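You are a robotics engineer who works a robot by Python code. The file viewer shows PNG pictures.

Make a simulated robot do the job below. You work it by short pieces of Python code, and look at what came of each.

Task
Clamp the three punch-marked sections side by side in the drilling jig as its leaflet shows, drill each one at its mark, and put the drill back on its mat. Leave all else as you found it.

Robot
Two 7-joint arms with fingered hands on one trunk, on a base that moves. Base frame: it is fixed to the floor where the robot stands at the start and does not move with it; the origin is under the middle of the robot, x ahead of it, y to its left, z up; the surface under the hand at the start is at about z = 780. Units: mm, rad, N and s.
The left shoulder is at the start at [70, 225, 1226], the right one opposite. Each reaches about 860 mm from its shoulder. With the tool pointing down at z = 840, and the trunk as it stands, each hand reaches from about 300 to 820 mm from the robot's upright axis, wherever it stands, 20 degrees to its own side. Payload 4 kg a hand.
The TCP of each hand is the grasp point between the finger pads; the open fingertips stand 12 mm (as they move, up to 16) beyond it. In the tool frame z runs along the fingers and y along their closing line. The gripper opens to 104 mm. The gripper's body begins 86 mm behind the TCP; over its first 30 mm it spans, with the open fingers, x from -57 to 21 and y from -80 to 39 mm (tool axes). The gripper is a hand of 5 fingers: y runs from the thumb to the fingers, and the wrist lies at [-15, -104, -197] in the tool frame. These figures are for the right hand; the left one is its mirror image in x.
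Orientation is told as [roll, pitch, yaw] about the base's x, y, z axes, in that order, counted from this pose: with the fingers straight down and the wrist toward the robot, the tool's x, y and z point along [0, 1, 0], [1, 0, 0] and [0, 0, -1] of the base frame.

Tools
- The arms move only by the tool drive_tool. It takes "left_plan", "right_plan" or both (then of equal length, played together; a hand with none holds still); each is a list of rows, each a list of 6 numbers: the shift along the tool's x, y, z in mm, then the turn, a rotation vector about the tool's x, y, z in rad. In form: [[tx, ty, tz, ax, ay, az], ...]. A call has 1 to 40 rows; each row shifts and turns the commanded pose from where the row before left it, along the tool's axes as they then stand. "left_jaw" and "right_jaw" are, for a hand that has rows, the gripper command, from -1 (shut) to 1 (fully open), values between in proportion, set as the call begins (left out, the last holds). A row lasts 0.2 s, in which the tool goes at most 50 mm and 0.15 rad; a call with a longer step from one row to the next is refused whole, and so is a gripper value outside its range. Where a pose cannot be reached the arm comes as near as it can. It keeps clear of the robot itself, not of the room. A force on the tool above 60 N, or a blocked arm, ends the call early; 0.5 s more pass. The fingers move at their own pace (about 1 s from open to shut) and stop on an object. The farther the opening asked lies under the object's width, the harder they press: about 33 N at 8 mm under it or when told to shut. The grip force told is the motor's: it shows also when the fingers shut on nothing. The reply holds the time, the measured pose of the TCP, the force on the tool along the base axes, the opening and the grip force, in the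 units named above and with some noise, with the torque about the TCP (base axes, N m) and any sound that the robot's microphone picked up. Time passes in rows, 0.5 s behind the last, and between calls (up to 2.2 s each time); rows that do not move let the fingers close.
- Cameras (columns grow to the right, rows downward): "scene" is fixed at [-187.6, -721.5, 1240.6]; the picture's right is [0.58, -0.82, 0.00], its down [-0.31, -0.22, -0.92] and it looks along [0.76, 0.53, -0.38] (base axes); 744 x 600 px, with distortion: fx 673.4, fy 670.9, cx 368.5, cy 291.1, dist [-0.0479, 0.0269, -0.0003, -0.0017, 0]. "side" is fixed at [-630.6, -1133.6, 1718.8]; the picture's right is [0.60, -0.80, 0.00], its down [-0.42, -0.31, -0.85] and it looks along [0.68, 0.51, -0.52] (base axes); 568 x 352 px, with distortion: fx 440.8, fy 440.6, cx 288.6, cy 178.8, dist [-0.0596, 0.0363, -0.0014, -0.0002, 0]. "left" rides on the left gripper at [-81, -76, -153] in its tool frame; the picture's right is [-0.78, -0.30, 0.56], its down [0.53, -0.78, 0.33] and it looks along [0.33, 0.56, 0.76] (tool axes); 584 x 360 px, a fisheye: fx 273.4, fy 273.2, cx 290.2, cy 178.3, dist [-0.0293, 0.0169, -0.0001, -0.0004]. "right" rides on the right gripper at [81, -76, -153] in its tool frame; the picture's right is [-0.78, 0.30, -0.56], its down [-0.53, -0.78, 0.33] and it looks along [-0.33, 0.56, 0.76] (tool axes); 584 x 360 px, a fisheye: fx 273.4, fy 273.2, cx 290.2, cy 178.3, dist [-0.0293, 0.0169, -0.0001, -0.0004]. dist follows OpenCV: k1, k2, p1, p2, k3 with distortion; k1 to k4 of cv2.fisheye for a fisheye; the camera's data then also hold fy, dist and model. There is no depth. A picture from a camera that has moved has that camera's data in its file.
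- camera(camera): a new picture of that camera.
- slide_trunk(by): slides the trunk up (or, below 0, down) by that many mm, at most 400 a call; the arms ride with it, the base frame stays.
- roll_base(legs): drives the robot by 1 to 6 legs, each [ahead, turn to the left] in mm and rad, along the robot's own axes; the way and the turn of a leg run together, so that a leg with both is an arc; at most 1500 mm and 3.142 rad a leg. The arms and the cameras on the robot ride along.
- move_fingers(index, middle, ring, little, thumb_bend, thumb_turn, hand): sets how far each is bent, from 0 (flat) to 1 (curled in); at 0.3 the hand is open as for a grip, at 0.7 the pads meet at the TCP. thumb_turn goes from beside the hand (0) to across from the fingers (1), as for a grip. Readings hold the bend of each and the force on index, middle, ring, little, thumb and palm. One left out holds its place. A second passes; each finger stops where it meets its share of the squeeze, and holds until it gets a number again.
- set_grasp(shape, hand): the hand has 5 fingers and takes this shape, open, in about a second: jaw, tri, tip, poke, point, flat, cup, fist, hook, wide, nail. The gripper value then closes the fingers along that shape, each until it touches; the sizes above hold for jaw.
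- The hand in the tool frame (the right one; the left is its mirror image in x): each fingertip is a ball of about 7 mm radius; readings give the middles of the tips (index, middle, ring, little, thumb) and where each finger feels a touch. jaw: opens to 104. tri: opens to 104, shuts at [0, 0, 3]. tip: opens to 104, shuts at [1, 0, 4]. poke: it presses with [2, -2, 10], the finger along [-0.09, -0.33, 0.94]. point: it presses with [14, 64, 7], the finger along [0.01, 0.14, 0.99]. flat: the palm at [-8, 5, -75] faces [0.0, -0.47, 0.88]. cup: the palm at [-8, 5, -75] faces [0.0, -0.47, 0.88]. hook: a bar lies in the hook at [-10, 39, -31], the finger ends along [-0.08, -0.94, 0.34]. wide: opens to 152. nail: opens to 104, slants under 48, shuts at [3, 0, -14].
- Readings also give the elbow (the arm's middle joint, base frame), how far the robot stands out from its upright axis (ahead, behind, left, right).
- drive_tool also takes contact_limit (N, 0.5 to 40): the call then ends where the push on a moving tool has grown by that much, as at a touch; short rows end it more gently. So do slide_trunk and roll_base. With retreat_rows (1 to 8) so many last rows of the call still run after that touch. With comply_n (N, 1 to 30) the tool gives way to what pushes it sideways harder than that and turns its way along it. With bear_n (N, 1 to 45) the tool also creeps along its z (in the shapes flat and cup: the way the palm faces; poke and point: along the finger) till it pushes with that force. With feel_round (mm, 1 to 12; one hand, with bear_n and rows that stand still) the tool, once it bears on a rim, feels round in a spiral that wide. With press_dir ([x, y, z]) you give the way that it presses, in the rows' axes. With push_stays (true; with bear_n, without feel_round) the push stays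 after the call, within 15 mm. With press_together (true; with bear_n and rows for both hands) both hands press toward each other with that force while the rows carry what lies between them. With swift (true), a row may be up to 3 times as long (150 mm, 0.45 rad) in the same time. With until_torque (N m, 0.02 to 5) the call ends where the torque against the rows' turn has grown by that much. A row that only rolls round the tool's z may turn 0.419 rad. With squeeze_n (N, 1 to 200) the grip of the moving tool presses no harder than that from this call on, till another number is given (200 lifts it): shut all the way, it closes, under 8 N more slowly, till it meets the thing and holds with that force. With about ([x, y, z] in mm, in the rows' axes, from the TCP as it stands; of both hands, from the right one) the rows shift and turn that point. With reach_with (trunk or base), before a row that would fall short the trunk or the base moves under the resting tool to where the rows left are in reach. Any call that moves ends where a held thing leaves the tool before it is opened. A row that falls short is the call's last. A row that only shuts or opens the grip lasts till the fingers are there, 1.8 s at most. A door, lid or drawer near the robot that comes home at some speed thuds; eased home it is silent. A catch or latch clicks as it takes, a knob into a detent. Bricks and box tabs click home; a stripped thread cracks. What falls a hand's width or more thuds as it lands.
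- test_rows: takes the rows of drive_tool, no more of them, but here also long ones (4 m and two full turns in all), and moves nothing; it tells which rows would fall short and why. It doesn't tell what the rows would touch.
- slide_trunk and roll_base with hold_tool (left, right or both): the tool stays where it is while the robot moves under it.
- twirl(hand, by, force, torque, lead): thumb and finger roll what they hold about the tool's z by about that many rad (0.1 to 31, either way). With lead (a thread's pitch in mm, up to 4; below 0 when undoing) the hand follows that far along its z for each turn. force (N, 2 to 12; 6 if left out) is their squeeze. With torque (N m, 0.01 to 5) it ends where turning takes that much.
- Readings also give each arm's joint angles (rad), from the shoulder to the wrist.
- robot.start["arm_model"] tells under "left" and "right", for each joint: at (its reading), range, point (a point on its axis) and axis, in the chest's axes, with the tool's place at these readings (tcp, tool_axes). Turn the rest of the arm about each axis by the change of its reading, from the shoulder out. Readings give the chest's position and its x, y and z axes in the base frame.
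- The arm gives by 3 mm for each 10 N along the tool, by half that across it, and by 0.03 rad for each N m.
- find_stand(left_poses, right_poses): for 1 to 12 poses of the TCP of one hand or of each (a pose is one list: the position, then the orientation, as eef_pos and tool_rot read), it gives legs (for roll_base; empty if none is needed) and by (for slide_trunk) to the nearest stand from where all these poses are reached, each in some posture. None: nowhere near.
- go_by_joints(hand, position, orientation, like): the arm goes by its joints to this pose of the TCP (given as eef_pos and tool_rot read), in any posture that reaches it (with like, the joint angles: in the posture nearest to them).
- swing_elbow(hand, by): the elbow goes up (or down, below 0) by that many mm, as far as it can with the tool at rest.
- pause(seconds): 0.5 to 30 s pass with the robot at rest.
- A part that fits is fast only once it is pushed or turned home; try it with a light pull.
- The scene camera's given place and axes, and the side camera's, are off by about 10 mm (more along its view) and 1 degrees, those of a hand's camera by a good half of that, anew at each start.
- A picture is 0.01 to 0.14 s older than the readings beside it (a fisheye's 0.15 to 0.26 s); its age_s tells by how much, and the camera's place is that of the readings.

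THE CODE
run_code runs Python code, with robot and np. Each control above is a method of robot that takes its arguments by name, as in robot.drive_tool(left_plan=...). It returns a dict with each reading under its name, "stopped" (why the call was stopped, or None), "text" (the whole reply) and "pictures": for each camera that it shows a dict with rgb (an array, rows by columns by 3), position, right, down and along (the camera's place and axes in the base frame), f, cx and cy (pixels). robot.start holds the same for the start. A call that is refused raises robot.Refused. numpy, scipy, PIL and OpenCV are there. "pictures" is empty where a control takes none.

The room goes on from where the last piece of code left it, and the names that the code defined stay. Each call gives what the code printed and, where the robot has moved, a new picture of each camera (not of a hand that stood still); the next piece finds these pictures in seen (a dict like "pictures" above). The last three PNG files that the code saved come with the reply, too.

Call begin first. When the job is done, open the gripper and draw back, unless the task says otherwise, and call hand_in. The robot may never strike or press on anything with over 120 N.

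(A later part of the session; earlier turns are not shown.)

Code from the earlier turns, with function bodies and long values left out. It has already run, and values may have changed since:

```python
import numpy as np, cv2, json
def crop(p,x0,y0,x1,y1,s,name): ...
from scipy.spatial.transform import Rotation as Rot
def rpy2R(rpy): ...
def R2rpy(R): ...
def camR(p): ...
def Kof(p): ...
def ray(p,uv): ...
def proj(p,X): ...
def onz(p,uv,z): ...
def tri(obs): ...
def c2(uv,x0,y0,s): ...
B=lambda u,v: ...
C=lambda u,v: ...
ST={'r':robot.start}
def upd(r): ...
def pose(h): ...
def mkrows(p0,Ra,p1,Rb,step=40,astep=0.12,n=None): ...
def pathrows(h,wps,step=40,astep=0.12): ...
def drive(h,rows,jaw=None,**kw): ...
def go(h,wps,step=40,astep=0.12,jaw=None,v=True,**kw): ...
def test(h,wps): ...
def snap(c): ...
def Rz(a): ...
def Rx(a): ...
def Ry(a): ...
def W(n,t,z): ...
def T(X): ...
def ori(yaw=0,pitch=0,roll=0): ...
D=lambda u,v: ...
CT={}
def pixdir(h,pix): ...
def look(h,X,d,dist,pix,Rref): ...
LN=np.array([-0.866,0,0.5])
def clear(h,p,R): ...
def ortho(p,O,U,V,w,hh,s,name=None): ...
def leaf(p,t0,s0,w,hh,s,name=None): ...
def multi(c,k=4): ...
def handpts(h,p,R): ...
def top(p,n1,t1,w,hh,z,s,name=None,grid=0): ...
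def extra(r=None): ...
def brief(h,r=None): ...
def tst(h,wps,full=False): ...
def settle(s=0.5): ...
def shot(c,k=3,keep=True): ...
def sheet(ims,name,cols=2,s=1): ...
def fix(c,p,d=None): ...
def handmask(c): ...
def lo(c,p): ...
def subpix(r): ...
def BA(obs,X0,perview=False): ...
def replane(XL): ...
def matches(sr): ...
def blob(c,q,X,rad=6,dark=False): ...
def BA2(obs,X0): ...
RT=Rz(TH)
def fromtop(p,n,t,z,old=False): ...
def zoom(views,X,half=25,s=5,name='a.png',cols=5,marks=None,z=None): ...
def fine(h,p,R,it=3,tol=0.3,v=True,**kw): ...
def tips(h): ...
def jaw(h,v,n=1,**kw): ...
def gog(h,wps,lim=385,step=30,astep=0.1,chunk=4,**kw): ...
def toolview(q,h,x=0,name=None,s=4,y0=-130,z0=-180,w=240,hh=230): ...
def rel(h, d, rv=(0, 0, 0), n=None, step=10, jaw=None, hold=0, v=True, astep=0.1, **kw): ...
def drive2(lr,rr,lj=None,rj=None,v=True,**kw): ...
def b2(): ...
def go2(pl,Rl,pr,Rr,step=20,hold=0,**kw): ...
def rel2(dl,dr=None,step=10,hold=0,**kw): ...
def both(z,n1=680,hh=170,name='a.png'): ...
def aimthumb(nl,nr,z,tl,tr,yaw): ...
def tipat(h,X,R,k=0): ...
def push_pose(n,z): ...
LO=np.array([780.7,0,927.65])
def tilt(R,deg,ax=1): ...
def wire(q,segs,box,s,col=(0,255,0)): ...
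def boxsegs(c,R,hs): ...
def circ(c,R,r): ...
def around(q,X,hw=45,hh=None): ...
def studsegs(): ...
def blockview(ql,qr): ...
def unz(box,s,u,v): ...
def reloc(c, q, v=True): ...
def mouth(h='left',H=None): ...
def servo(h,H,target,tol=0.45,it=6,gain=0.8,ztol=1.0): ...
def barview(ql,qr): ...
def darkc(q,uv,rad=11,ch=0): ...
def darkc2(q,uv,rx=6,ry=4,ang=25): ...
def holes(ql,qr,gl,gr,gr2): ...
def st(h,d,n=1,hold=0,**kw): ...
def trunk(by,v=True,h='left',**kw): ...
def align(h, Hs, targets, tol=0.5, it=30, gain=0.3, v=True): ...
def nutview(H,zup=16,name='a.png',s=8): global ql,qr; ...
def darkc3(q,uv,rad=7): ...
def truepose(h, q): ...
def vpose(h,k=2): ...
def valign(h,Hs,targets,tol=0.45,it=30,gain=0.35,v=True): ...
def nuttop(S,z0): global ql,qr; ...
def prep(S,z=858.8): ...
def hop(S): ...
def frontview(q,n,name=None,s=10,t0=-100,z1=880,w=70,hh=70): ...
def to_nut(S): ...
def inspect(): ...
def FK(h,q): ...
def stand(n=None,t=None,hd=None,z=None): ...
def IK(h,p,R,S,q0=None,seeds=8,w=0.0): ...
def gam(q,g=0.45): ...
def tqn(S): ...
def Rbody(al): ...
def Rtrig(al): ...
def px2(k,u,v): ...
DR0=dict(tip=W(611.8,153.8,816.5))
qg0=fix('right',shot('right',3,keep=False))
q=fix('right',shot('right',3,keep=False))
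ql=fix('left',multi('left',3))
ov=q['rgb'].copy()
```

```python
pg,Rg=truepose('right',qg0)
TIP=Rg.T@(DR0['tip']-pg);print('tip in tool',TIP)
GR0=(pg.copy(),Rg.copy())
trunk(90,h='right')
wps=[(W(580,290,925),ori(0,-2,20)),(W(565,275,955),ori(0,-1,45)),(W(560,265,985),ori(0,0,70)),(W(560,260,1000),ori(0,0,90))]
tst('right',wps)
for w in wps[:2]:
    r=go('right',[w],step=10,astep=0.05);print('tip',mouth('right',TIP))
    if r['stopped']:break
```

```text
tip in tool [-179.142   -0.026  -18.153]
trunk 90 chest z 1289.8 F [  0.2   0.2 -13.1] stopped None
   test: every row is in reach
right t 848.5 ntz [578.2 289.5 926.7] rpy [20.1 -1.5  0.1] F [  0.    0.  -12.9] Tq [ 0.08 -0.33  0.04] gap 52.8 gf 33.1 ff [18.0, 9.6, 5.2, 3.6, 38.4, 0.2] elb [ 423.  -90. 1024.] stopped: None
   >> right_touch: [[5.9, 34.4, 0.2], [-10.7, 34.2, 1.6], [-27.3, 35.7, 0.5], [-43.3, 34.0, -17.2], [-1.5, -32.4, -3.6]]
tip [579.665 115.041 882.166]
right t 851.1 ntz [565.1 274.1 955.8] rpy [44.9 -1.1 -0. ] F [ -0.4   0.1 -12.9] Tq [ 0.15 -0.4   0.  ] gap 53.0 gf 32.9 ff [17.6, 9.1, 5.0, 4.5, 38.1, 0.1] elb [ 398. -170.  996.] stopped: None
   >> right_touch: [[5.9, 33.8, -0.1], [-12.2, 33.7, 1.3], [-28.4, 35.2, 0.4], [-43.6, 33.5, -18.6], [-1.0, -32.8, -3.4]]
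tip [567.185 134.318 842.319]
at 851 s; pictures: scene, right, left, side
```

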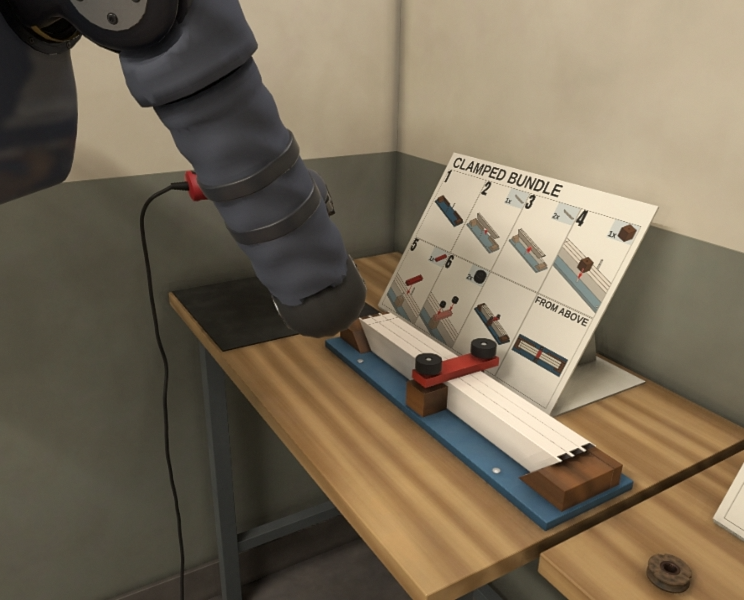

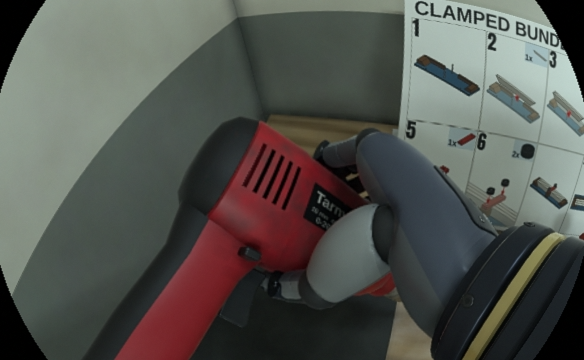

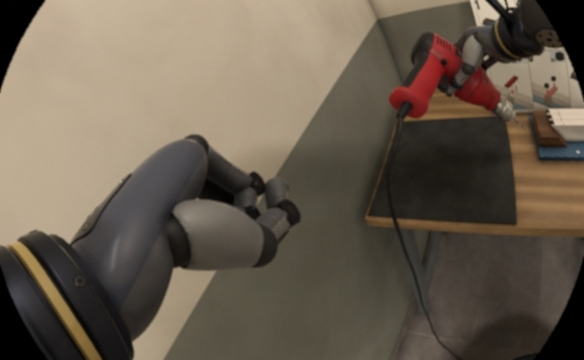

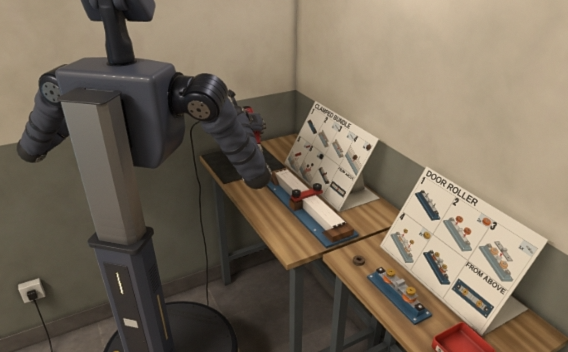

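```python
for w in wps[2:]:
    r=go('right',[w],step=10,astep=0.04);print('tip',mouth('right',TIP))
    if r['stopped']:break
qv0=fix('right',shot('right',3,keep=False))
def shift(qa,qb,box=(238,140,300,205)):
    x0,y0,x1,y1=box;ga=cv2.cvtColor(qa['rgb'],cv2.COLOR_RGB2GRAY).astype(np.float32);gb=cv2.cvtColor(qb['rgb'],cv2.COLOR_RGB2GRAY).astype(np.float32)
    r=cv2.matchTemplate(gb[y0-25:y1+25,x0-25:x1+25],ga[y0:y1,x0:x1],cv2.TM_CCOEFF_NORMED);a=subpix(r);return None if a is None else np.array([a[0]-25,a[1]-25,a[2]]).round(2)
print(shift(qg0,qv0),shift(qg0,qv0,(232,238,262,262)))
for k in range(2):
    settle(3);q=fix('right',multi('right',2));print(shift(qv0,q),shift(qv0,q,(232,238,262,262)))
brief('right')
```

```text
right t 854.0 ntz [560.7 264.6 986.1] rpy [70.1  0.1  0.1] F [  0.2   0.8 -13. ] Tq [ 0.14 -0.39  0.  ] gap 52.6 gf 33.4 ff [17.4, 8.5, 5.0, 4.9, 37.3, 0.0] elb [ 351. -215.  978.] stopped: None
   >> right_touch: [[5.9, 33.9, -1.3], [-12.3, 33.8, 0.1], [-28.3, 34.7, -0.8], [-44.5, 34.0, -19.2], [-1.3, -32.8, -4.1]]
tip [560.503 186.478 823.871]
right t 856.4 ntz [560.4 259.6 997.3] rpy [90.2  0.1 -0.3] F [  0.4  -0.2 -13.7] Tq [ 0.17 -0.4   0.01] gap 52.2 gf 32.4 ff [17.6, 8.2, 5.5, 3.5, 36.1, 0.0] elb [ 282. -196.  962.] stopped: None
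   >> right_touch: [[6.0, 35.1, -0.8], [-12.2, 33.2, 0.0], [-27.5, 35.2, -1.2], [-43.0, 34.0, -17.2], [-0.2, -32.8, -3.0]]
tip [559.948 241.976 818.101]
[5.96 2.83 0.86] [16.4   5.07  0.43]
[-0.04  0.66  0.99] [0.07 0.06 0.97]
[0.07 0.23 0.99] [0.07 0.9  0.94]
right t 862.9 ntz [560.3 259.7 997.3] rpy [90.1  0.1 -0.3] F [ -0.7   0.3 -12.9] Tq [ 0.14 -0.32 -0.02] gap 52.2 gf 33.4 ff [17.2, 8.4, 5.5, 4.0, 36.6, 0.0] elb [ 282. -196.  962.] stopped: None
   >> left_mean force: [-0.04, -0.09, 0.05]
   >> right_mean force: [-0.03, 0.06, -13.13]
   >> right_touch: [[5.3, 35.5, -1.0], [-11.8, 33.6, 0.3], [-27.4, 34.7, -1.2], [-42.5, 33.7, -18.3], [-0.9, -32.5, -3.3]]
at 863 s; pictures: scene, right, side
```

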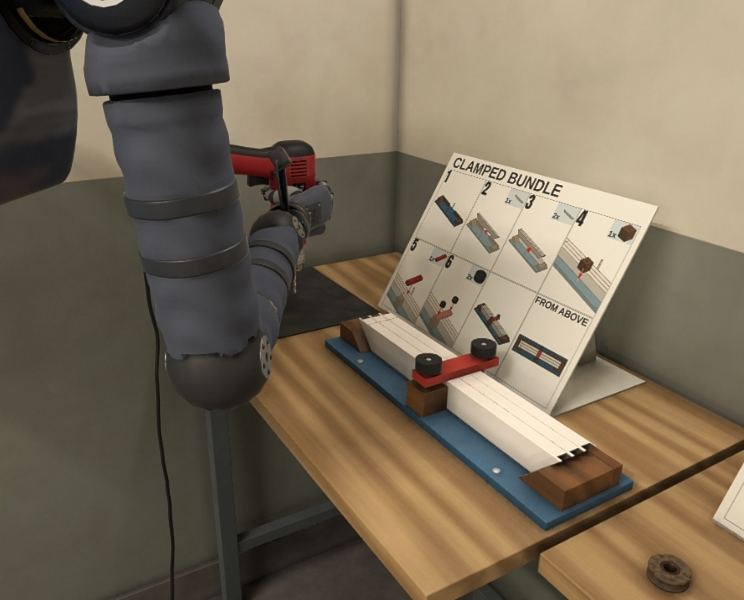

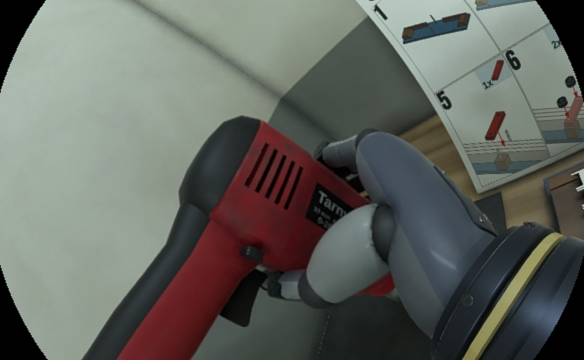

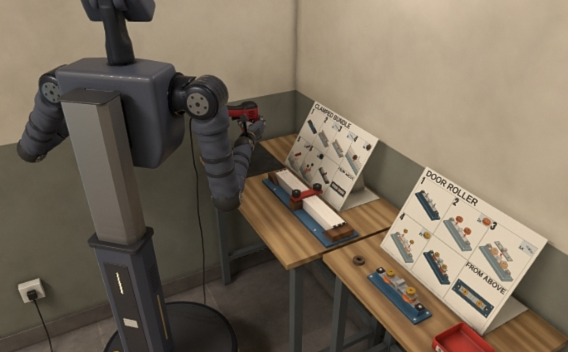

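```python
go('right',[(W(560,260,1040),ori(0,0,90)),(W(525,250,1072),ori(20,0,90))],step=10,astep=0.04);print('tip',mouth('right',TIP))
r=upd(robot.roll_base(legs=[[0,np.radians(-20)]],contact_limit=10));b2();print(r['stopped'],r['robot x, y, heading']);extra();print('tip',mouth('right',TIP))
```

```text
right t 866.2 ntz [ 524.9  250.4 1073.7] rpy [90.1 -0.3 19.9] F [  0.1   0.3 -13.1] Tq [ 0.27 -0.35 -0.01] gap 52.1 gf 33.3 ff [17.6, 7.9, 5.0, 3.6, 35.9, 0.1] elb [ 424. -270. 1023.] stopped: None
   >> right_touch: [[6.1, 35.0, -0.7], [-12.1, 34.3, -0.2], [-29.2, 34.5, 0.1], [-42.2, 34.3, -18.7], [-0.1, -32.9, -2.6]]
tip [531.842 233.878 894.538]
left ntz [ 341.6  274.8 1054.6] rpy [-10.8 -20.6  19.6] F [-0.9  0.6 -0.7] gap 0.1 ff [0.1, 0.0, 0.1, 0.0, 0.0, 0.0] elb [ -86.  351. 1042.]
right ntz [ 610.1   59.7 1073.2] rpy [90.1 -0.4 -0.3] F [  0.3  -0.4 -13.8] gap 51.6 ff [18.6, 7.7, 5.2, 2.6, 35.2, 0.0] elb [ 337. -396. 1021.]
None [-6.6, -90.0, 0.065]
   >> right_touch: [[3.9, 34.6, -0.8], [-12.2, 34.0, -0.2], [-29.0, 34.8, -0.6], [-42.7, 34.4, -16.7], [-0.8, -33.0, -2.8]]
tip [611.285  41.775 894.04 ]
at 870 s; pictures: scene, right, left, side
```

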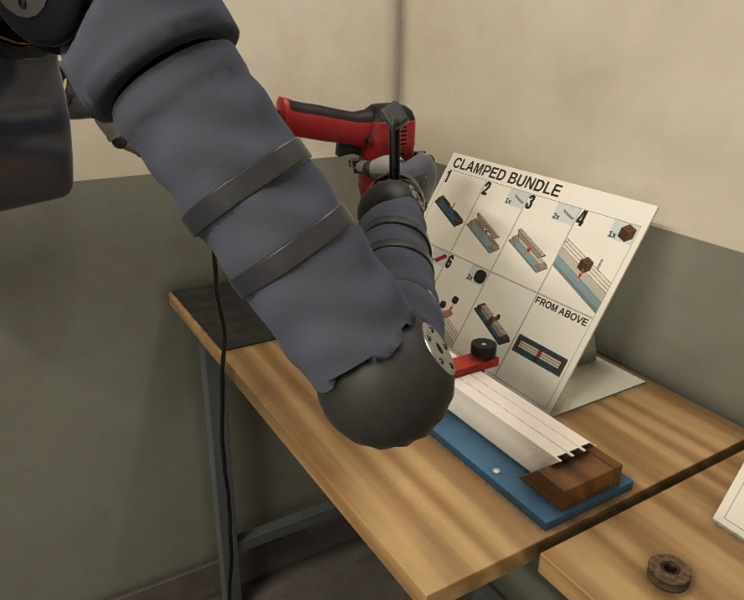

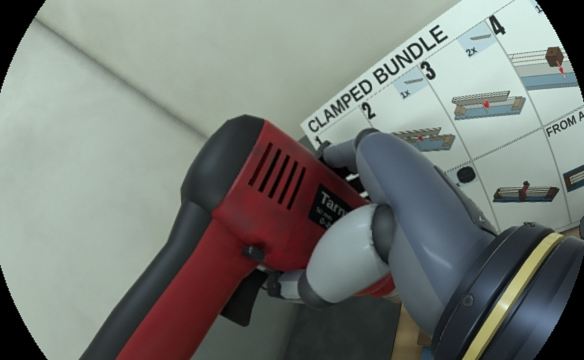

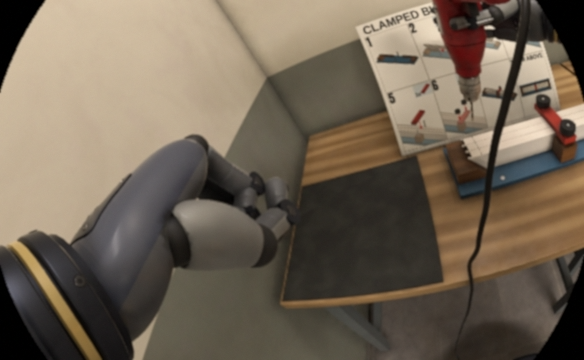

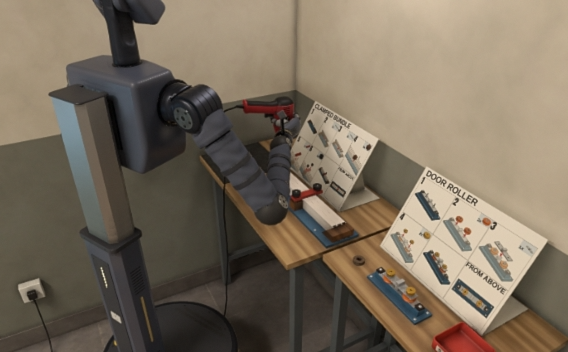

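```python
def segd(P_,a,b):
    a=np.array(a,float);b=np.array(b,float);d=b-a;s=np.clip((P_-a)@d/(d@d),0,1);return np.linalg.norm(P_-a-s[:,None]*d,axis=1)
def boxd(P_,lo_,hi_): return np.linalg.norm(np.maximum(np.maximum(np.array(lo_)-P_,P_-np.array(hi_)),0),axis=1)
def cap(a,b,r0,r1,k=5): return [(np.array(a,float)*(1-s)+np.array(b,float)*s,r0*(1-s)+r1*s) for s in np.linspace(0,1,k)]
FIST=cap((15,-104,-197),(14,-10,-100),46,42)+cap((14,-10,-100),(14,8,-48),42,42,3)+cap((-5,-30,-90),(-20,18,-22),26,12,4)+[(np.array([-81,-76,-153.]),26)]
def lsph(p,R,model=FIST): return T(p+np.array([a for a,_ in model])@R.T),np.array([r for _,r in model])
def obst(P_,rad,tipn=616,tipz=832,drill=True):
    o={}
    o['table']=boxd(P_,(403,-375,0),(905,445,783));o['jig']=boxd(P_,(546,-380,783),(678,112,832));o['wall']=467-P_[:,1]
    dl=(P_-LO)@LN;ex=np.maximum(P_[:,1]-200,0);ez=np.maximum(P_[:,2]-1040,0);o['leaf']=np.where((ex>0)|(ez>0),np.sqrt(ex**2+ez**2+np.maximum(dl,0)**2),dl)
    if drill:
        o['chuck']=segd(P_,(tipn,47,tipz+40),(tipn,47,tipz+110))-22;o['bit']=segd(P_,(tipn,47,tipz),(tipn,47,tipz+40))-3
        o['body']=segd(P_,(tipn,47,tipz+135),(tipn,47,tipz+235))-40;o['handle']=segd(P_,(tipn,47,tipz+230),(tipn-190,47,tipz+240))-26
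        o['rhand']=np.minimum(segd(P_,(tipn+45,60,tipz+150),(tipn+45,60,tipz+185))-22,segd(P_,(tipn-42,62,tipz+180),(tipn-50,-50,tipz+180))-14)
        o['cord']=segd(P_,(tipn-215,47,tipz+220),(392,47,700))-12
    return {k:float((v-rad).min()) for k,v in o.items()}
def obspose(X,az,el,dist,pix,roll):
    d=RT@np.array([np.cos(np.radians(el))*np.cos(np.radians(az)),np.cos(np.radians(el))*np.sin(np.radians(az)),-np.sin(np.radians(el))])
    p,R=look('left',X,d,dist,pix,ori(az-10,-(60-el),0))
    R=Rot.from_rotvec(d*np.radians(roll)).as_matrix()@R
    return X-d*dist-R@CT['left'][0],R
X0=W(616,47,836);S0=stand(z=1235)
for az in (-5,-20,-50,-70,-90):
    res=[]
    for el in (22,30,40):
        for dist in (100,120,140,170,200):
            for pix in [(400,150),(450,120),(480,170),(420,80),(470,230)]:
                for roll in (-20,0,20,40,60):
                    p,R=obspose(X0,az,el,dist,pix,roll);P_,rad=lsph(p,R)
                    m=min(min(obst(P_,rad,tn).values()) for tn in (598,635))
                    if m>14: res.append((dist+0.3*abs(roll)-0.5*min(m,30),el,dist,pix,roll,round(m)))
    res.sort()
    for a in res[:4]:
        p,R=obspose(X0,az,*a[1:5]);o=IK('left',p,R,S0,q0=ST['r']['left_joint angles'],seeds=1,w=1)[0]
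        print(az,a[1:],'tcp',T(p).round(),'ik',round(o[0]),o[1].round(1),'elb',o[2][3].round(),'wr',o[2][5].round())
```

```text
-5 (22, 100, (480, 170), 0, 21) tcp [679. 162. 857.] ik 0 [ 0.7  0.1 -1.3  1.  -1.3 -0.6  1.9] elb [185. 250. 990.] wr [458. 141. 890.]
-5 (22, 100, (450, 120), 0, 21) tcp [668. 166. 825.] ik 0 [ 0.5 -0.1 -0.7  1.  -1.  -0.4  1.2] elb [158. 189. 954.] wr [460. 140. 902.]
-5 (22, 100, (470, 230), 0, 21) tcp [694. 136. 879.] ik 0 [ 0.5 -0.2 -0.5  0.9  0.   0.4 -0.1] elb [170. 153. 958.] wr [471. 151. 880.]
-5 (30, 100, (470, 230), 0, 21) tcp [700. 135. 870.] ik 0 [ 0.5 -0.2 -0.5  0.9 -0.1  0.1 -0. ] elb [174. 153. 961.] wr [479. 150. 902.]
-20 (30, 100, (470, 230), 0, 22) tcp [720. 110. 870.] ik 0 [ 0.7 -0.1 -0.9  0.6 -0.   0.3  0.4] elb [ 219.  206. 1005.] wr [511. 182. 902.]
-20 (30, 100, (480, 170), 0, 22) tcp [709. 140. 852.] ik 0 [ 0.6 -0.1 -0.7  0.8 -0.   0.1  0.2] elb [196. 202. 983.] wr [498. 176. 914.]
-20 (22, 100, (470, 230), 0, 19) tcp [715. 113. 879.] ik 0 [ 0.7 -0.1 -0.8  0.6 -0.   0.5  0.3] elb [ 216.  195. 1000.] wr [503. 185. 880.]
-20 (22, 100, (480, 170), 0, 19) tcp [706. 142. 857.] ik 0 [ 0.6 -0.1 -0.6  0.8 -0.   0.2  0.1] elb [190. 190. 976.] wr [488. 179. 890.]
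-50 (22, 120, (470, 230), 0, 17) tcp [723.  69. 886.] ik 33 [ 1.  -0.2 -1.2  0.1 -0.   1.   0.7] elb [ 273.  183. 1069.] wr [540. 220. 914.]
-50 (22, 140, (480, 170), 0, 22) tcp [718. 113. 872.] ik 12 [ 1.  -0.2 -1.2  0.1 -0.1  0.9  0.7] elb [ 271.  197. 1069.] wr [536. 246. 914.]
-50 (30, 140, (480, 170), 0, 19) tcp [721. 107. 872.] ik 6 [ 1.  -0.2 -1.2  0.1 -0.3  0.8  0.8] elb [ 278.  195. 1081.] wr [550. 240. 938.]
-50 (22, 140, (470, 230), 0, 18) tcp [711.  83. 894.] ik 24 [ 1.  -0.2 -1.2  0.1 -0.1  1.   0.8] elb [ 272.  193. 1069.] wr [537. 238. 914.]
-70 (22, 170, (450, 120), 20, 15) tcp [721.  93. 890.] ik 38 [ 1.1 -0.2 -1.   0.1  2.5 -1.  -2.4] elb [ 286.  201. 1100.] wr [565. 254. 973.]
-70 (30, 200, (480, 170), 0, 29) tcp [718. 117. 902.] ik 37 [ 1.1 -0.2 -0.8  0.1  2.2 -1.  -2.1] elb [ 286.  214. 1105.] wr [564. 279. 983.]
-70 (22, 200, (480, 170), 0, 26) tcp [715. 126. 895.] ik 46 [ 1.1 -0.2 -1.8  0.1  0.3  1.1  0.9] elb [ 278.  219. 1091.] wr [549. 288. 956.]
-70 (30, 200, (400, 150), 0, 21) tcp [691. 104. 856.] ik 45 [ 1.1 -0.2 -1.   0.1  2.1 -1.1 -2. ] elb [ 288.  205. 1107.] wr [570. 262. 988.]
at 870 s; pictures: none, as the robot has not moved
```

```python
r=upd(robot.roll_base(legs=[[0,np.radians(-11)]],hold_tool='right'));b2();print(r['stopped'],r['robot x, y, heading']);extra();print('tip',mouth('right',TIP))
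def path_clear(wps,model=FIST,tipn=None,tipz=None,skip=()):
    m=mouth('right',TIP);tipn=m[0] if tipn is None else tipn;tipz=m[2] if tipz is None else tipz
    p,R=pose('left');best={}
    for q_,Q_ in wps:
        rv=Rot.from_matrix(R.T@Q_).as_rotvec()
        for s in np.linspace(0,1,12):
            o=obst(*lsph(p+(q_-p)*s,R@Rot.from_rotvec(rv*s).as_matrix(),model),tipn,tipz)
            for k,v in o.items(): best[k]=min(best.get(k,1e9),v)
        p,R=q_,Q_
    return {k:round(v) for k,v in best.items() if k not in skip and v<60}
m=mouth('right',TIP);Xt=W(m[0],m[1],m[2])
pA,RA=obspose(Xt+[0,0,20],-12,18,170,(450,150),0)
wps=[(W(480,230,1020),ori(0,-30,-5)),(pA,RA)];print(T(pA),path_clear(wps));tst('left',wps)
```

```text
left ntz [ 406.5  209.8 1055. ] rpy [-10.9 -20.6   8.3] F [-1.1  0.7  0.5] gap 0.1 ff [0.1, 0.0, 0.0, 0.0, 0.0, 0.0] elb [  -2.  367. 1045.]
right ntz [ 610.    59.2 1072.9] rpy [90.   0.  -0.4] F [  0.4  -0.1 -13.2] gap 51.6 ff [17.2, 7.9, 5.6, 3.6, 35.7, 0.0] elb [ 327. -393. 1022.]
None [-7.0, -89.0, -0.131]
   >> right_touch: [[3.9, 35.1, -2.1], [-12.3, 34.4, 0.4], [-27.7, 34.7, 0.5], [-43.0, 34.4, -16.7], [-0.1, -33.2, -3.1]]
tip [609.887  41.113 893.754]
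[620.282 155.421 937.508] {'chuck': 52, 'body': 50, 'cord': 17}
   test: every row is in reach
at 873 s; pictures: scene, left, side
```

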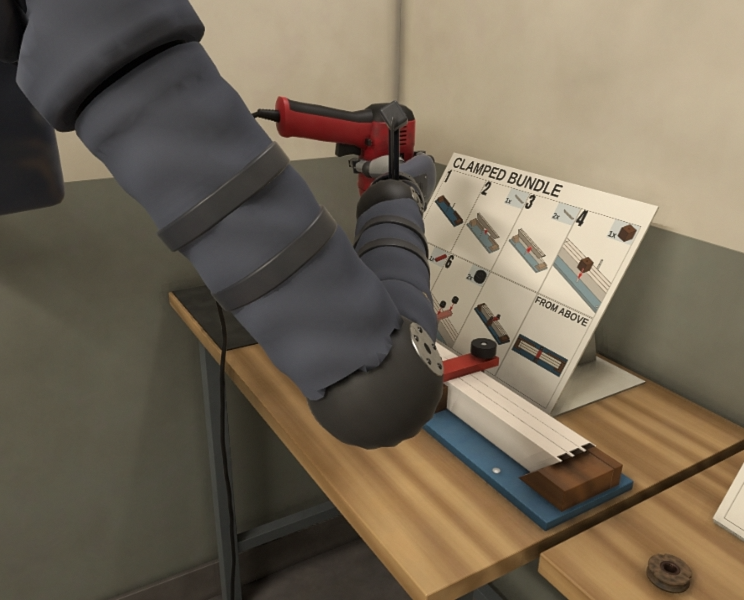

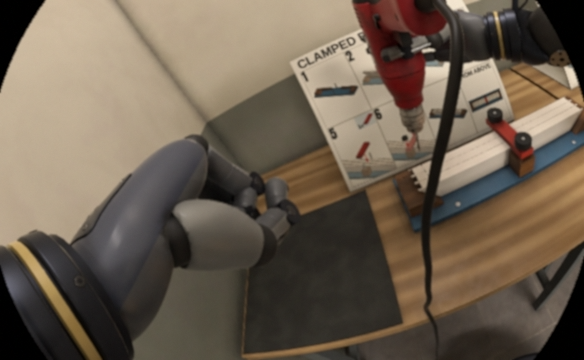

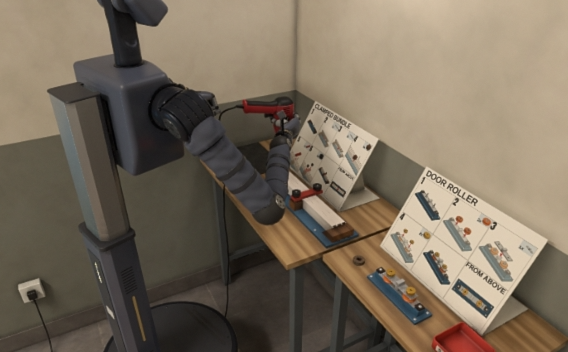

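```python
def both_views(k=4):
    settle();ql=reloc('left',fix('left',multi('left',k)),v=False);qr=reloc('right',fix('right',multi('right',2)),v=False)
    return ql,qr
pA,RA=obspose(Xt+[0,0,20],-18,16,165,(450,150),0)
wps=[(W(480,240,1020),ori(0,-30,-5)),(W(600,200,945),RA),(pA,RA)];print(path_clear(wps))
gog('left',wps,step=25)
VA=both_views()
pB,RB=obspose(Xt+[0,0,20],-75,16,200,(450,150),10)
wps=[(W(650,200,950),ori(-45,-45,5)),(pB,RB)];print(T(pB),path_clear(wps));tst('left',wps)
print(T(VA[0]['position']));print(T(truepose('right',VA[1])[0]),T(pose('right')[0]))
sheet([VA[0]],'a.png',1,2.5)
```

```text
{'chuck': 52, 'body': 51, 'cord': 40}
left t 879.5 ntz [633.3 153.6 934.1] rpy [  9.6 -52.2 -14.8] F [-0.1  0.6  0. ] Tq [-0.    0.01  0.02] gap 0.1 gf 0.0 ff [0.1, 0.0, 0.0, 0.0, 0.0, 0.0] elb [106. 233. 976.] stopped: None
   >> right_touch: [[5.2, 35.1, -1.6], [-11.8, 34.7, 0.2], [-28.6, 35.0, -0.9], [-42.7, 34.1, -18.6], [-0.8, -32.9, -3.3]]
[705.578 106.147 963.439] {'chuck': 52, 'body': 45, 'rhand': 35, 'cord': 38}
   test: left hand would fall short: row 3 (row 3: joint 4 at its end (1 is at the shoulder); short by 34.0 mm and 0.175 rad; the last pose is in reach with the trunk moved by -100.0 mm; with reach_with the robot looks for a place from which the rows are in reach)
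[455.405  84.086 956.138]
[ 610.918   60.691 1073.269] [ 611.149   60.396 1072.4  ]
at 880 s; pictures: scene, left, side, a.png
```

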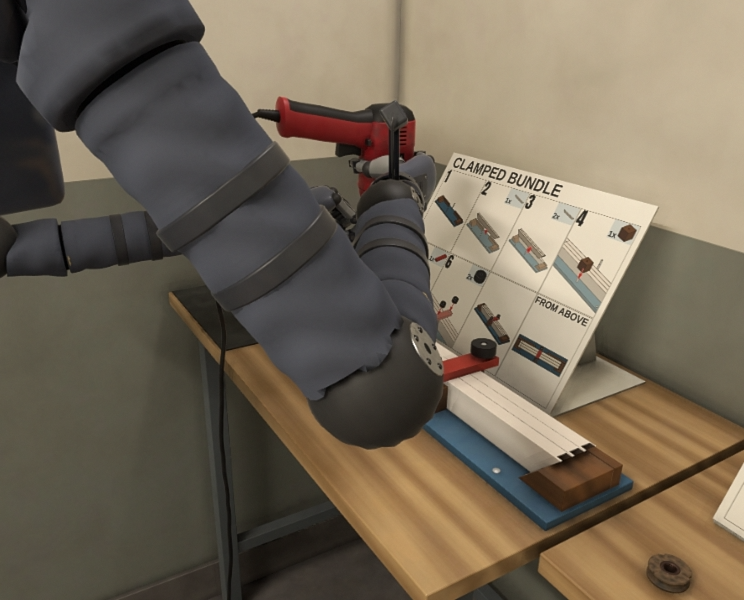

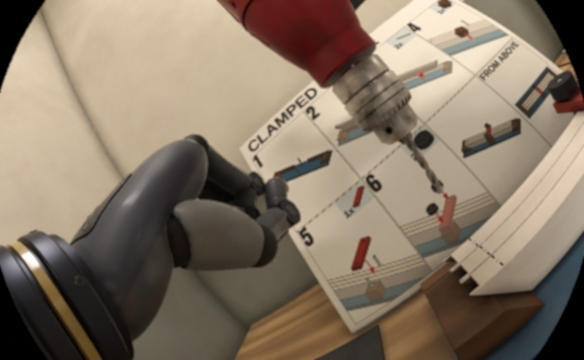

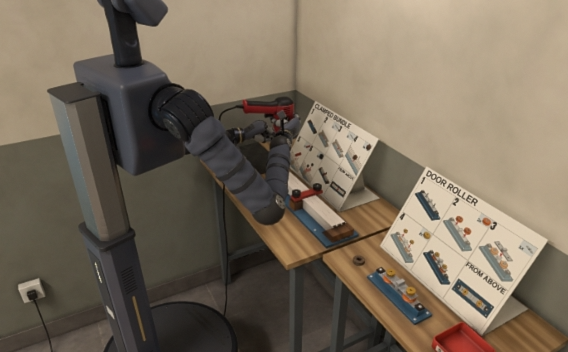

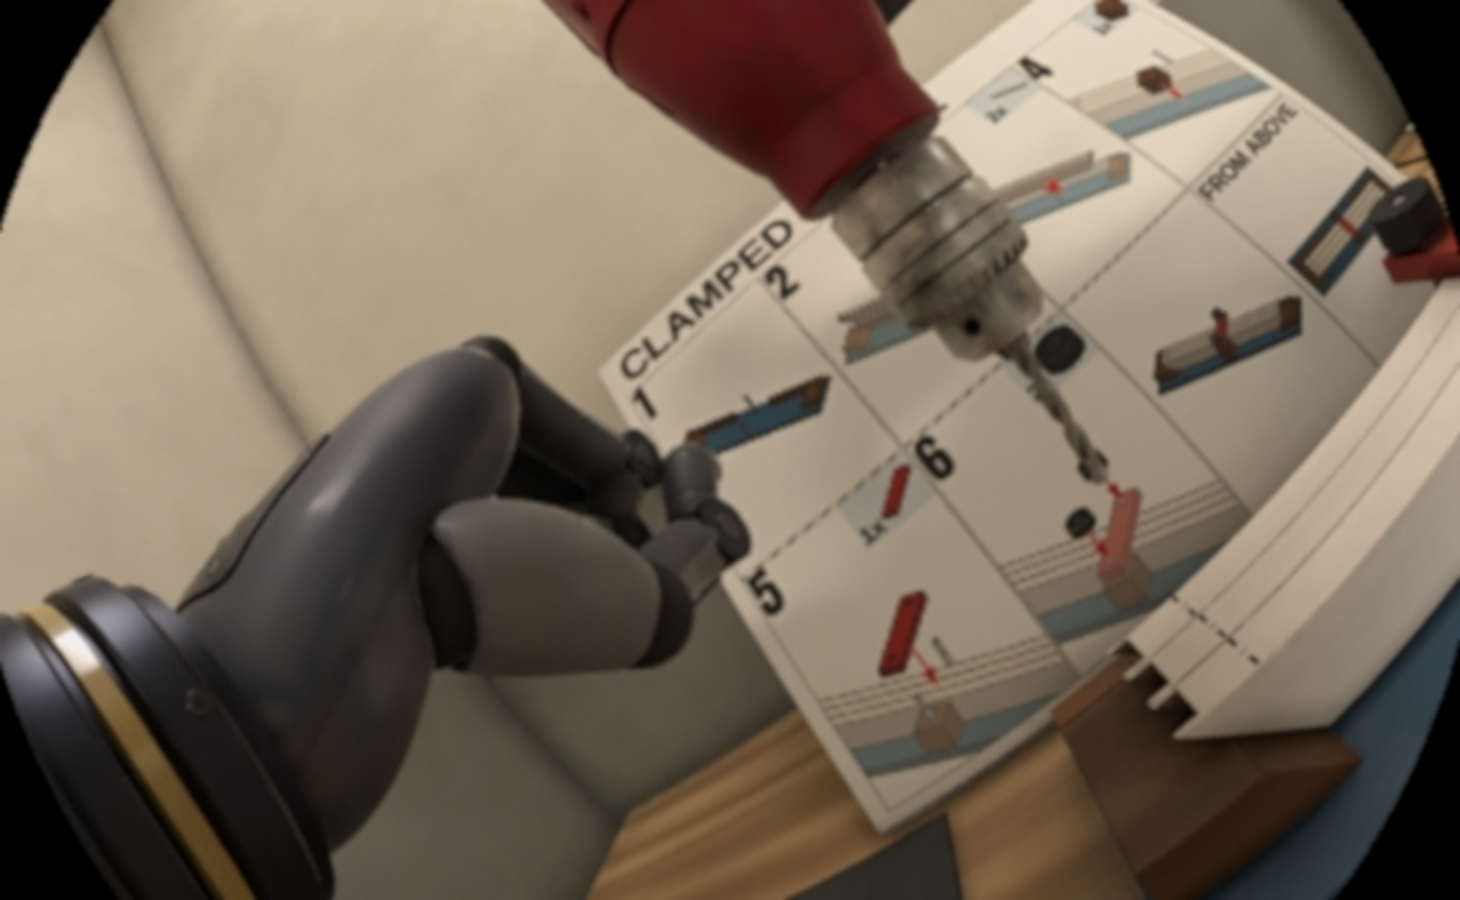

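```python
def search(X,az,els,dists,tipn,tipz,S,minc=15,k=3):
    res=[]
    for el in els:
        for dist in dists:
            for pix in [(400,150),(450,120),(480,170),(500,130),(420,80),(470,230),(510,200)]:
                for roll in (-20,0,20,40):
                    p,R=obspose(X,az,el,dist,pix,roll);P_,rad=lsph(p,R)
                    m=min(min(obst(P_,rad,tn,tipz).values()) for tn in tipn)
                    wr=p+R@np.array([15,-104,-197.]);sh=S[0]+S[1]@np.array([70,225,0.])
                    if m>minc and np.linalg.norm(wr-sh)<615: res.append((dist+0.3*abs(roll)-0.5*min(m,30)+0.1*abs(pix[0]-420),el,dist,pix,roll,round(m)))
    res.sort()
    for a in res[:k]:
        p,R=obspose(X,az,*a[1:5]);o=IK('left',p,R,S,q0=ST['r']['left_joint angles'],seeds=1,w=1)[0]
        print(az,a[1:],'tcp',T(p).round(),'ik',round(o[0]),o[1].round(1),'elb',o[2][3].round(),'wr',o[2][5].round())
for az in(-55,-65,-75): search(Xt+[0,0,20],az,(16,25,35),(150,170,200,230),[610],894,stand())
print()
for az in(-10,-20,-55,-65,-75): search(X0,az,(22,30,40),(100,120,140,170,200),[598,635],832,stand(z=1230))
```

```text
-55 (16, 150, (420, 80), 0, 40) tcp [702. 125. 891.] ik 0 [ 1.   0.3 -1.4  0.8 -0.3  0.5  1.1] elb [ 270.  298. 1110.] wr [552. 262. 984.]
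-55 (25, 150, (420, 80), 0, 42) tcp [701. 127. 897.] ik 0 [ 0.7  0.1 -0.4  0.9  1.3 -0.8 -1.4] elb [ 252.  226. 1051.] wr [ 560.  250. 1019.]
-55 (35, 150, (420, 80), 0, 42) tcp [701. 128. 903.] ik 0 [ 0.8  0.1 -0.6  0.9  1.2 -0.8 -1.1] elb [ 263.  253. 1073.] wr [ 572.  231. 1054.]
-65 (35, 150, (500, 130), 0, 30) tcp [735. 103. 955.] ik 0 [ 1.1  0.2 -1.4  0.7 -0.4  0.6  1.1] elb [ 297.  287. 1140.] wr [ 589.  248. 1043.]
-65 (35, 150, (500, 130), -20, 28) tcp [725. 130. 914.] ik 0 [ 0.8 -0.  -0.2  0.7  1.3 -0.8 -1.4] elb [ 274.  209. 1068.] wr [ 578.  257. 1024.]
-65 (35, 170, (420, 80), 0, 42) tcp [708. 125. 914.] ik 0 [ 0.9  0.1 -0.6  0.7  1.4 -0.9 -1.4] elb [ 290.  240. 1099.] wr [ 599.  250. 1065.]

-10 (22, 100, (450, 120), 0, 19) tcp [679. 161. 825.] ik 0 [ 0.3 -0.1 -0.2  1.2 -0.3 -0.2  0.1] elb [159. 142. 923.] wr [469. 153. 902.]
-10 (30, 100, (470, 230), 0, 21) tcp [708. 127. 870.] ik 0 [ 0.4  0.  -0.4  1.1 -0.1  0.1  0.1] elb [181. 188. 936.] wr [489. 162. 902.]
-10 (22, 100, (470, 230), 0, 21) tcp [702. 129. 879.] ik 0 [ 0.4 -0.  -0.4  1.1 -0.   0.3  0. ] elb [175. 179. 932.] wr [481. 163. 880.]
-20 (30, 100, (470, 230), 0, 22) tcp [720. 110. 870.] ik 0 [ 0.6  0.1 -0.7  1.   0.   0.2  0.3] elb [211. 236. 964.] wr [511. 182. 902.]
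-20 (30, 100, (480, 170), 0, 22) tcp [709. 140. 852.] ik 0 [ 0.5  0.1 -0.6  1.1 -0.  -0.1  0.1] elb [191. 217. 947.] wr [498. 176. 914.]
-20 (22, 100, (470, 230), 0, 19) tcp [715. 113. 879.] ik 0 [ 0.5  0.1 -0.6  1.  -0.   0.4  0.3] elb [203. 220. 954.] wr [503. 185. 880.]
-55 (22, 140, (450, 120), 20, 17) tcp [721.  96. 879.] ik 0 [ 0.9  0.2 -1.2  0.7 -0.4  0.6  0.7] elb [ 276.  279. 1044.] wr [567. 245. 942.]
-55 (22, 170, (420, 80), 20, 31) tcp [707. 134. 865.] ik 0 [ 1.   0.4 -1.4  0.9 -0.3  0.4  0.9] elb [ 266.  323. 1070.] wr [551. 263. 962.]
-55 (30, 170, (480, 170), 0, 33) tcp [711. 119. 887.] ik 0 [ 1.   0.3 -1.2  0.8 -0.3  0.6  1. ] elb [ 266.  303. 1050.] wr [558. 270. 949.]
-65 (30, 200, (420, 80), 20, 34) tcp [711. 135. 885.] ik 0 [ 0.9  0.1 -0.4  0.8  1.5 -1.  -1.9] elb [ 278.  247. 1028.] wr [ 586.  275. 1007.]
-65 (40, 200, (450, 120), 0, 23) tcp [712. 132. 881.] ik 0 [ 0.9  0.1 -0.4  0.7  1.4 -1.  -1.5] elb [ 291.  240. 1041.] wr [ 599.  270. 1016.]
-65 (40, 200, (420, 80), 0, 16) tcp [705. 151. 860.] ik 0 [ 0.9  0.1 -0.5  0.7  1.3 -1.  -1.4] elb [ 292.  248. 1046.] wr [ 601.  263. 1024.]
at 880 s; pictures: none, as the robot has not moved
```

```python
pB,RB=obspose(Xt+[0,0,20],-65,30,175,(430,90),0)
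wps=[(W(670,170,930),ori(-30,-40,0)),(pB,RB)];print(T(pB),path_clear(wps));tst('left',wps)
gog('left',wps,step=25)
VB=both_views()
def sideview(q,X,w=70,h=130,below=15,s=7,g=0.7,marks=None):
    # vertical plane through X, square to the line of sight
    d=X-q['position'];d[2]=0;d/=np.linalg.norm(d);U=np.array([d[1],-d[0],0]);O=X-U*w/2+np.array([0,0,h-below])
    im=ortho(gam(q,g),O,U,np.array([0,0,-1.]),w,h,s).copy();c=int(w/2*s)
    for z in range(-int(below//5)*5,int(h-below),5):
        v=int((h-below-z)*s);cv2.line(im,(c,v-3),(c,v+3),(0,255,0),1)
        if z%10==0: cv2.putText(im,str(z),(2,v+4),0,.4,(255,255,0),1);cv2.line(im,(24,v),(32,v),(255,255,0),1)
    for u in range(-int(w/2//5)*5,int(w/2),5): cv2.line(im,(c+u*s,0),(c+u*s,8),(255,255,0),1)
    return im,O,U
def tipof(V,H=None):
    p,R=truepose('right',V[1]);return p+R@(TIP if H is None else H)
sv=[sideview(V[0],tipof(V)) for V in (VA,VB)]
print([T(tipof(V)) for V in(VA,VB)],[T(s[2]) for s in sv])
sheet([s[0] for s in sv],'a.png',2)
```

```text
[708.043 126.297 919.319] {'leaf': 46, 'chuck': 52, 'body': 52, 'rhand': 51, 'cord': 38}
   test: every row is in reach
left t 885.5 ntz [706.1 125.3 919.7] rpy [ 13.1 -26.6 -60.4] F [0.  0.  0.1] Tq [-0.01  0.03  0.  ] gap 0.1 gf 0.0 ff [0.1, 0.1, 0.0, 0.0, 0.0, 0.0] elb [ 320.  292. 1200.] stopped: None
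   >> right_touch: [[4.5, 34.7, -1.9], [-12.4, 34.0, 0.1], [-29.1, 34.3, 0.6], [-44.0, 34.4, -18.1], [-0.6, -33.3, -3.9]]
[array([611.095,  43.034, 894.077]), array([611.219,  42.936, 893.9  ])] [array([-0.255, -0.967,  0.   ]), array([-0.877, -0.48 ,  0.   ])]
at 886 s; pictures: scene, left, side, a.png
```

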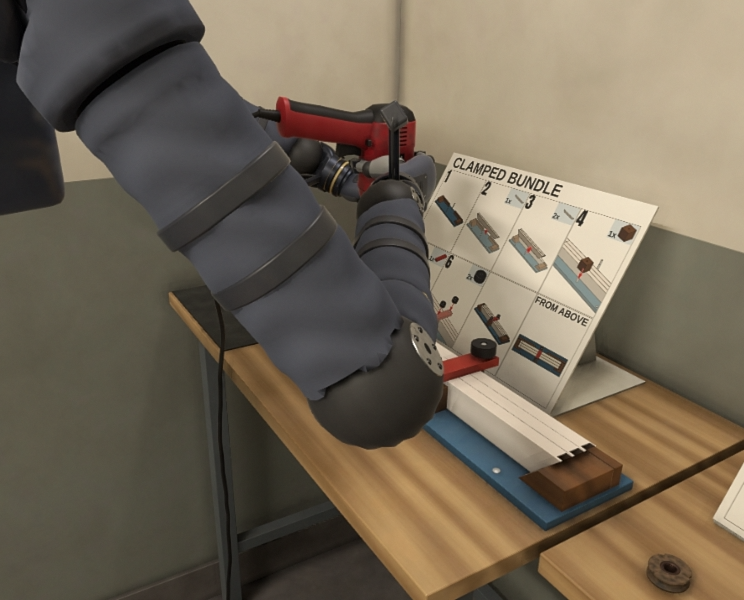

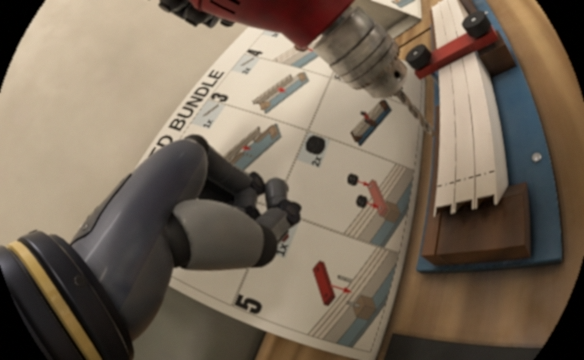

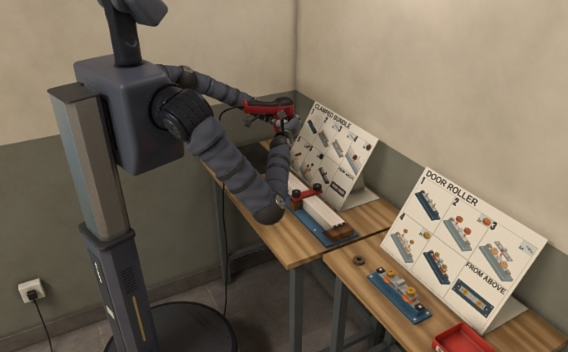

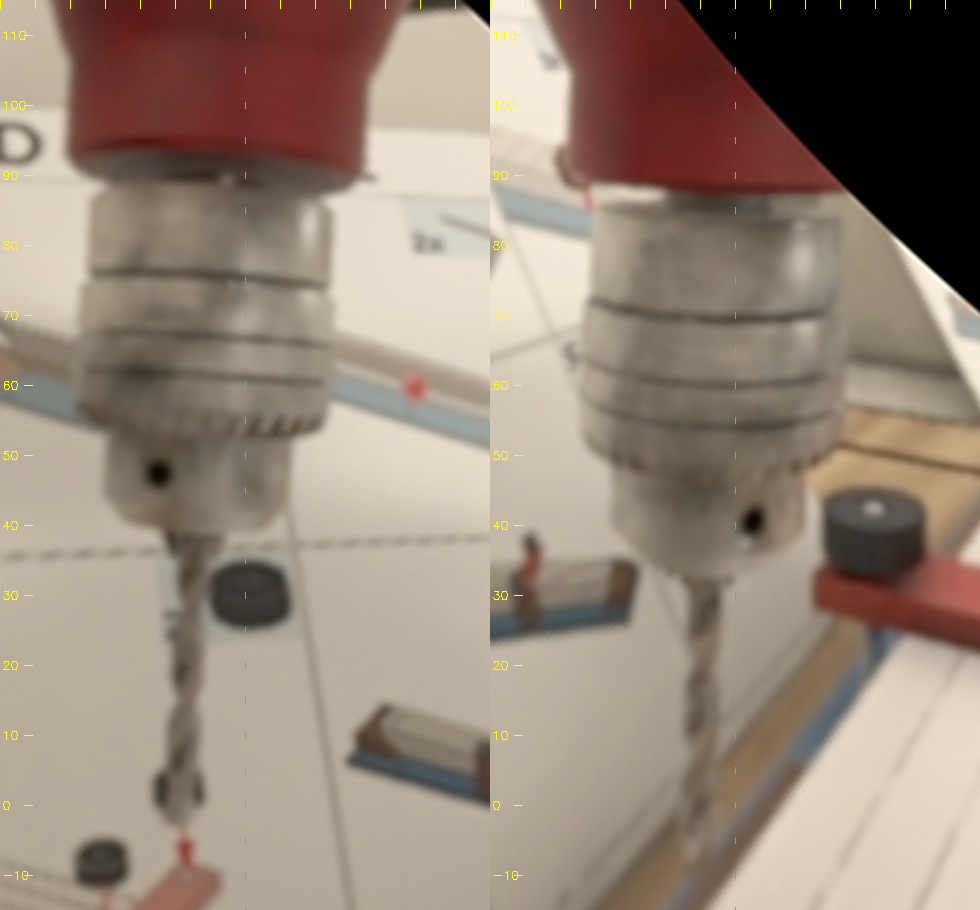

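```python
pv,Rv=truepose('right',VB[1])
TIP=Rv.T@(W(612.4,52.6,891.4)-pv);AX=Rv.T@W(-0.0116,-0.056,1);AX/=np.linalg.norm(AX);print(TIP,AX)
qr_ref=VB[1]
def Rvert(yaw=0):
    R=ori(yaw,0,90);a=R@AX;ax=np.cross(a,[0,0,1.]);return Rot.from_rotvec(ax/np.linalg.norm(ax)*np.arcsin(np.linalg.norm(ax))).as_matrix()@R
def tip_to(n,t,z,yaw=0,**kw):
    R=Rvert(yaw);return go('right',[(W(n,t,z)-R@TIP,R)],**kw)
gog('left',[(W(660,190,950),ori(-25,-40,0))],step=25)
tip_to(616.7,47.3,892,step=5,astep=0.02);print(mouth('right',TIP))
trunk(-47,h='right',contact_limit=4);print(mouth('right',TIP))
pA,RA=obspose(W(616,47,842),-15,24,125,(455,150),0)
wps=[(pA+[0,0,20]+W(0,30,0),RA),(pA,RA)];print(T(pA),path_clear(wps));tst('left',wps)
```

```text
[-181.67     1.093   -8.49 ] [ 0.999 -0.009 -0.053]
left t 888.4 ntz [660.5 189.4 948.3] rpy [  0.3 -39.9 -25.1] F [ 0.4 -0.9  0.1] Tq [ 0.03 -0.01  0.03] gap 0.1 gf 0.1 ff [0.0, 0.0, 0.0, 0.0, 0.0, 0.1] elb [ 200.  385. 1126.] stopped: None
   >> right_touch: [[5.0, 35.5, -2.2], [-12.2, 33.8, -0.1], [-29.1, 34.5, -0.2], [-44.0, 34.1, -17.7], [-1.9, -31.8, -3.6]]
right t 889.6 ntz [ 617.4   65.2 1073.9] rpy [87.2  0.5 -0.1] F [  0.7   0.4 -13.1] Tq [ 0.17 -0.4  -0.03] gap 51.8 gf 32.9 ff [17.1, 8.4, 5.3, 4.0, 36.3, 0.0] elb [ 346. -394. 1034.] stopped: None
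   >> right_touch: [[4.8, 35.1, -1.5], [-11.6, 33.8, -0.2], [-29.1, 35.6, 0.1], [-43.9, 34.3, -17.8], [-0.9, -31.8, -2.9]]
[616.851  47.88  892.858]
trunk -47 chest z 1243.2 F [  0.2   0.1 -13.6] stopped None
[615.444  48.329 845.458]
[674.748 151.197 852.882] {'jig': 36, 'leaf': 57, 'chuck': 50, 'body': 51}
   test: every row is in reach
at 893 s; pictures: scene, right, left, side
```

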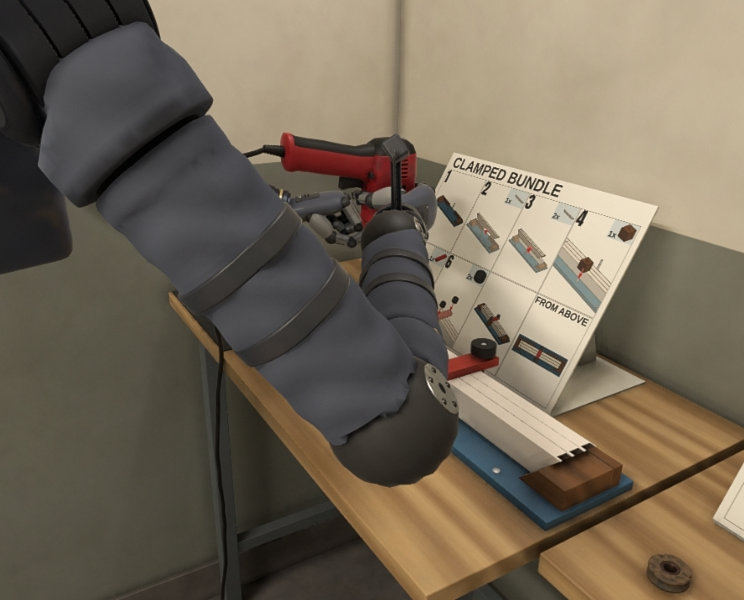

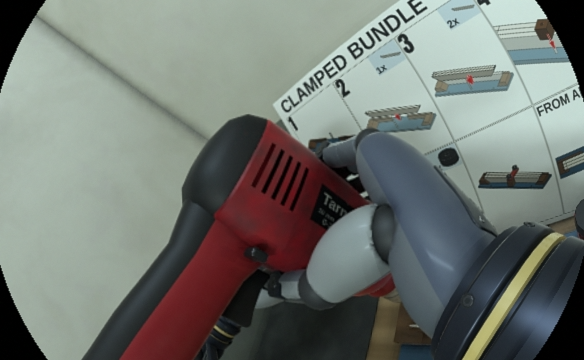

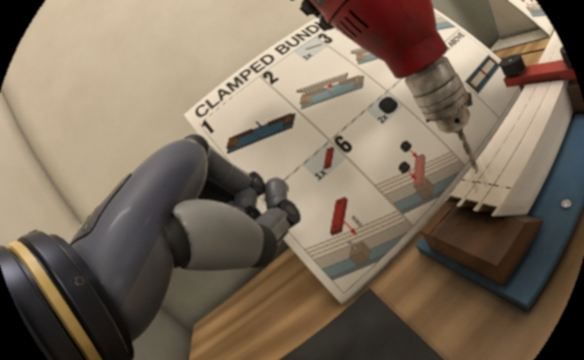

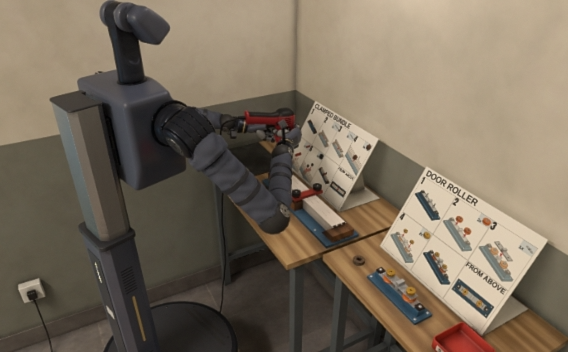

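```python
qn=seen['right']
seq=[('grasp',qg0),('856',qv0),('880',VA[1]),('886',VB[1]),('893',qn)]
ims=[]
for nme,q in seq:
    im=cv2.resize(gam(q,0.5)['rgb'][105:345,200:380],None,fx=3.4,fy=3.4,interpolation=cv2.INTER_CUBIC).copy()
    for x in range(200,380,20):
        for y in range(120,345,20): cv2.circle(im,(int((x-200+.5)*3.4),int((y-105+.5)*3.4)),1,(0,255,0),-1)
    cv2.putText(im,nme,(5,20),0,.7,(255,255,0),2);ims.append(im)
sheet(ims,'a.png',3)
```

```text
at 893 s; pictures: a.png
```

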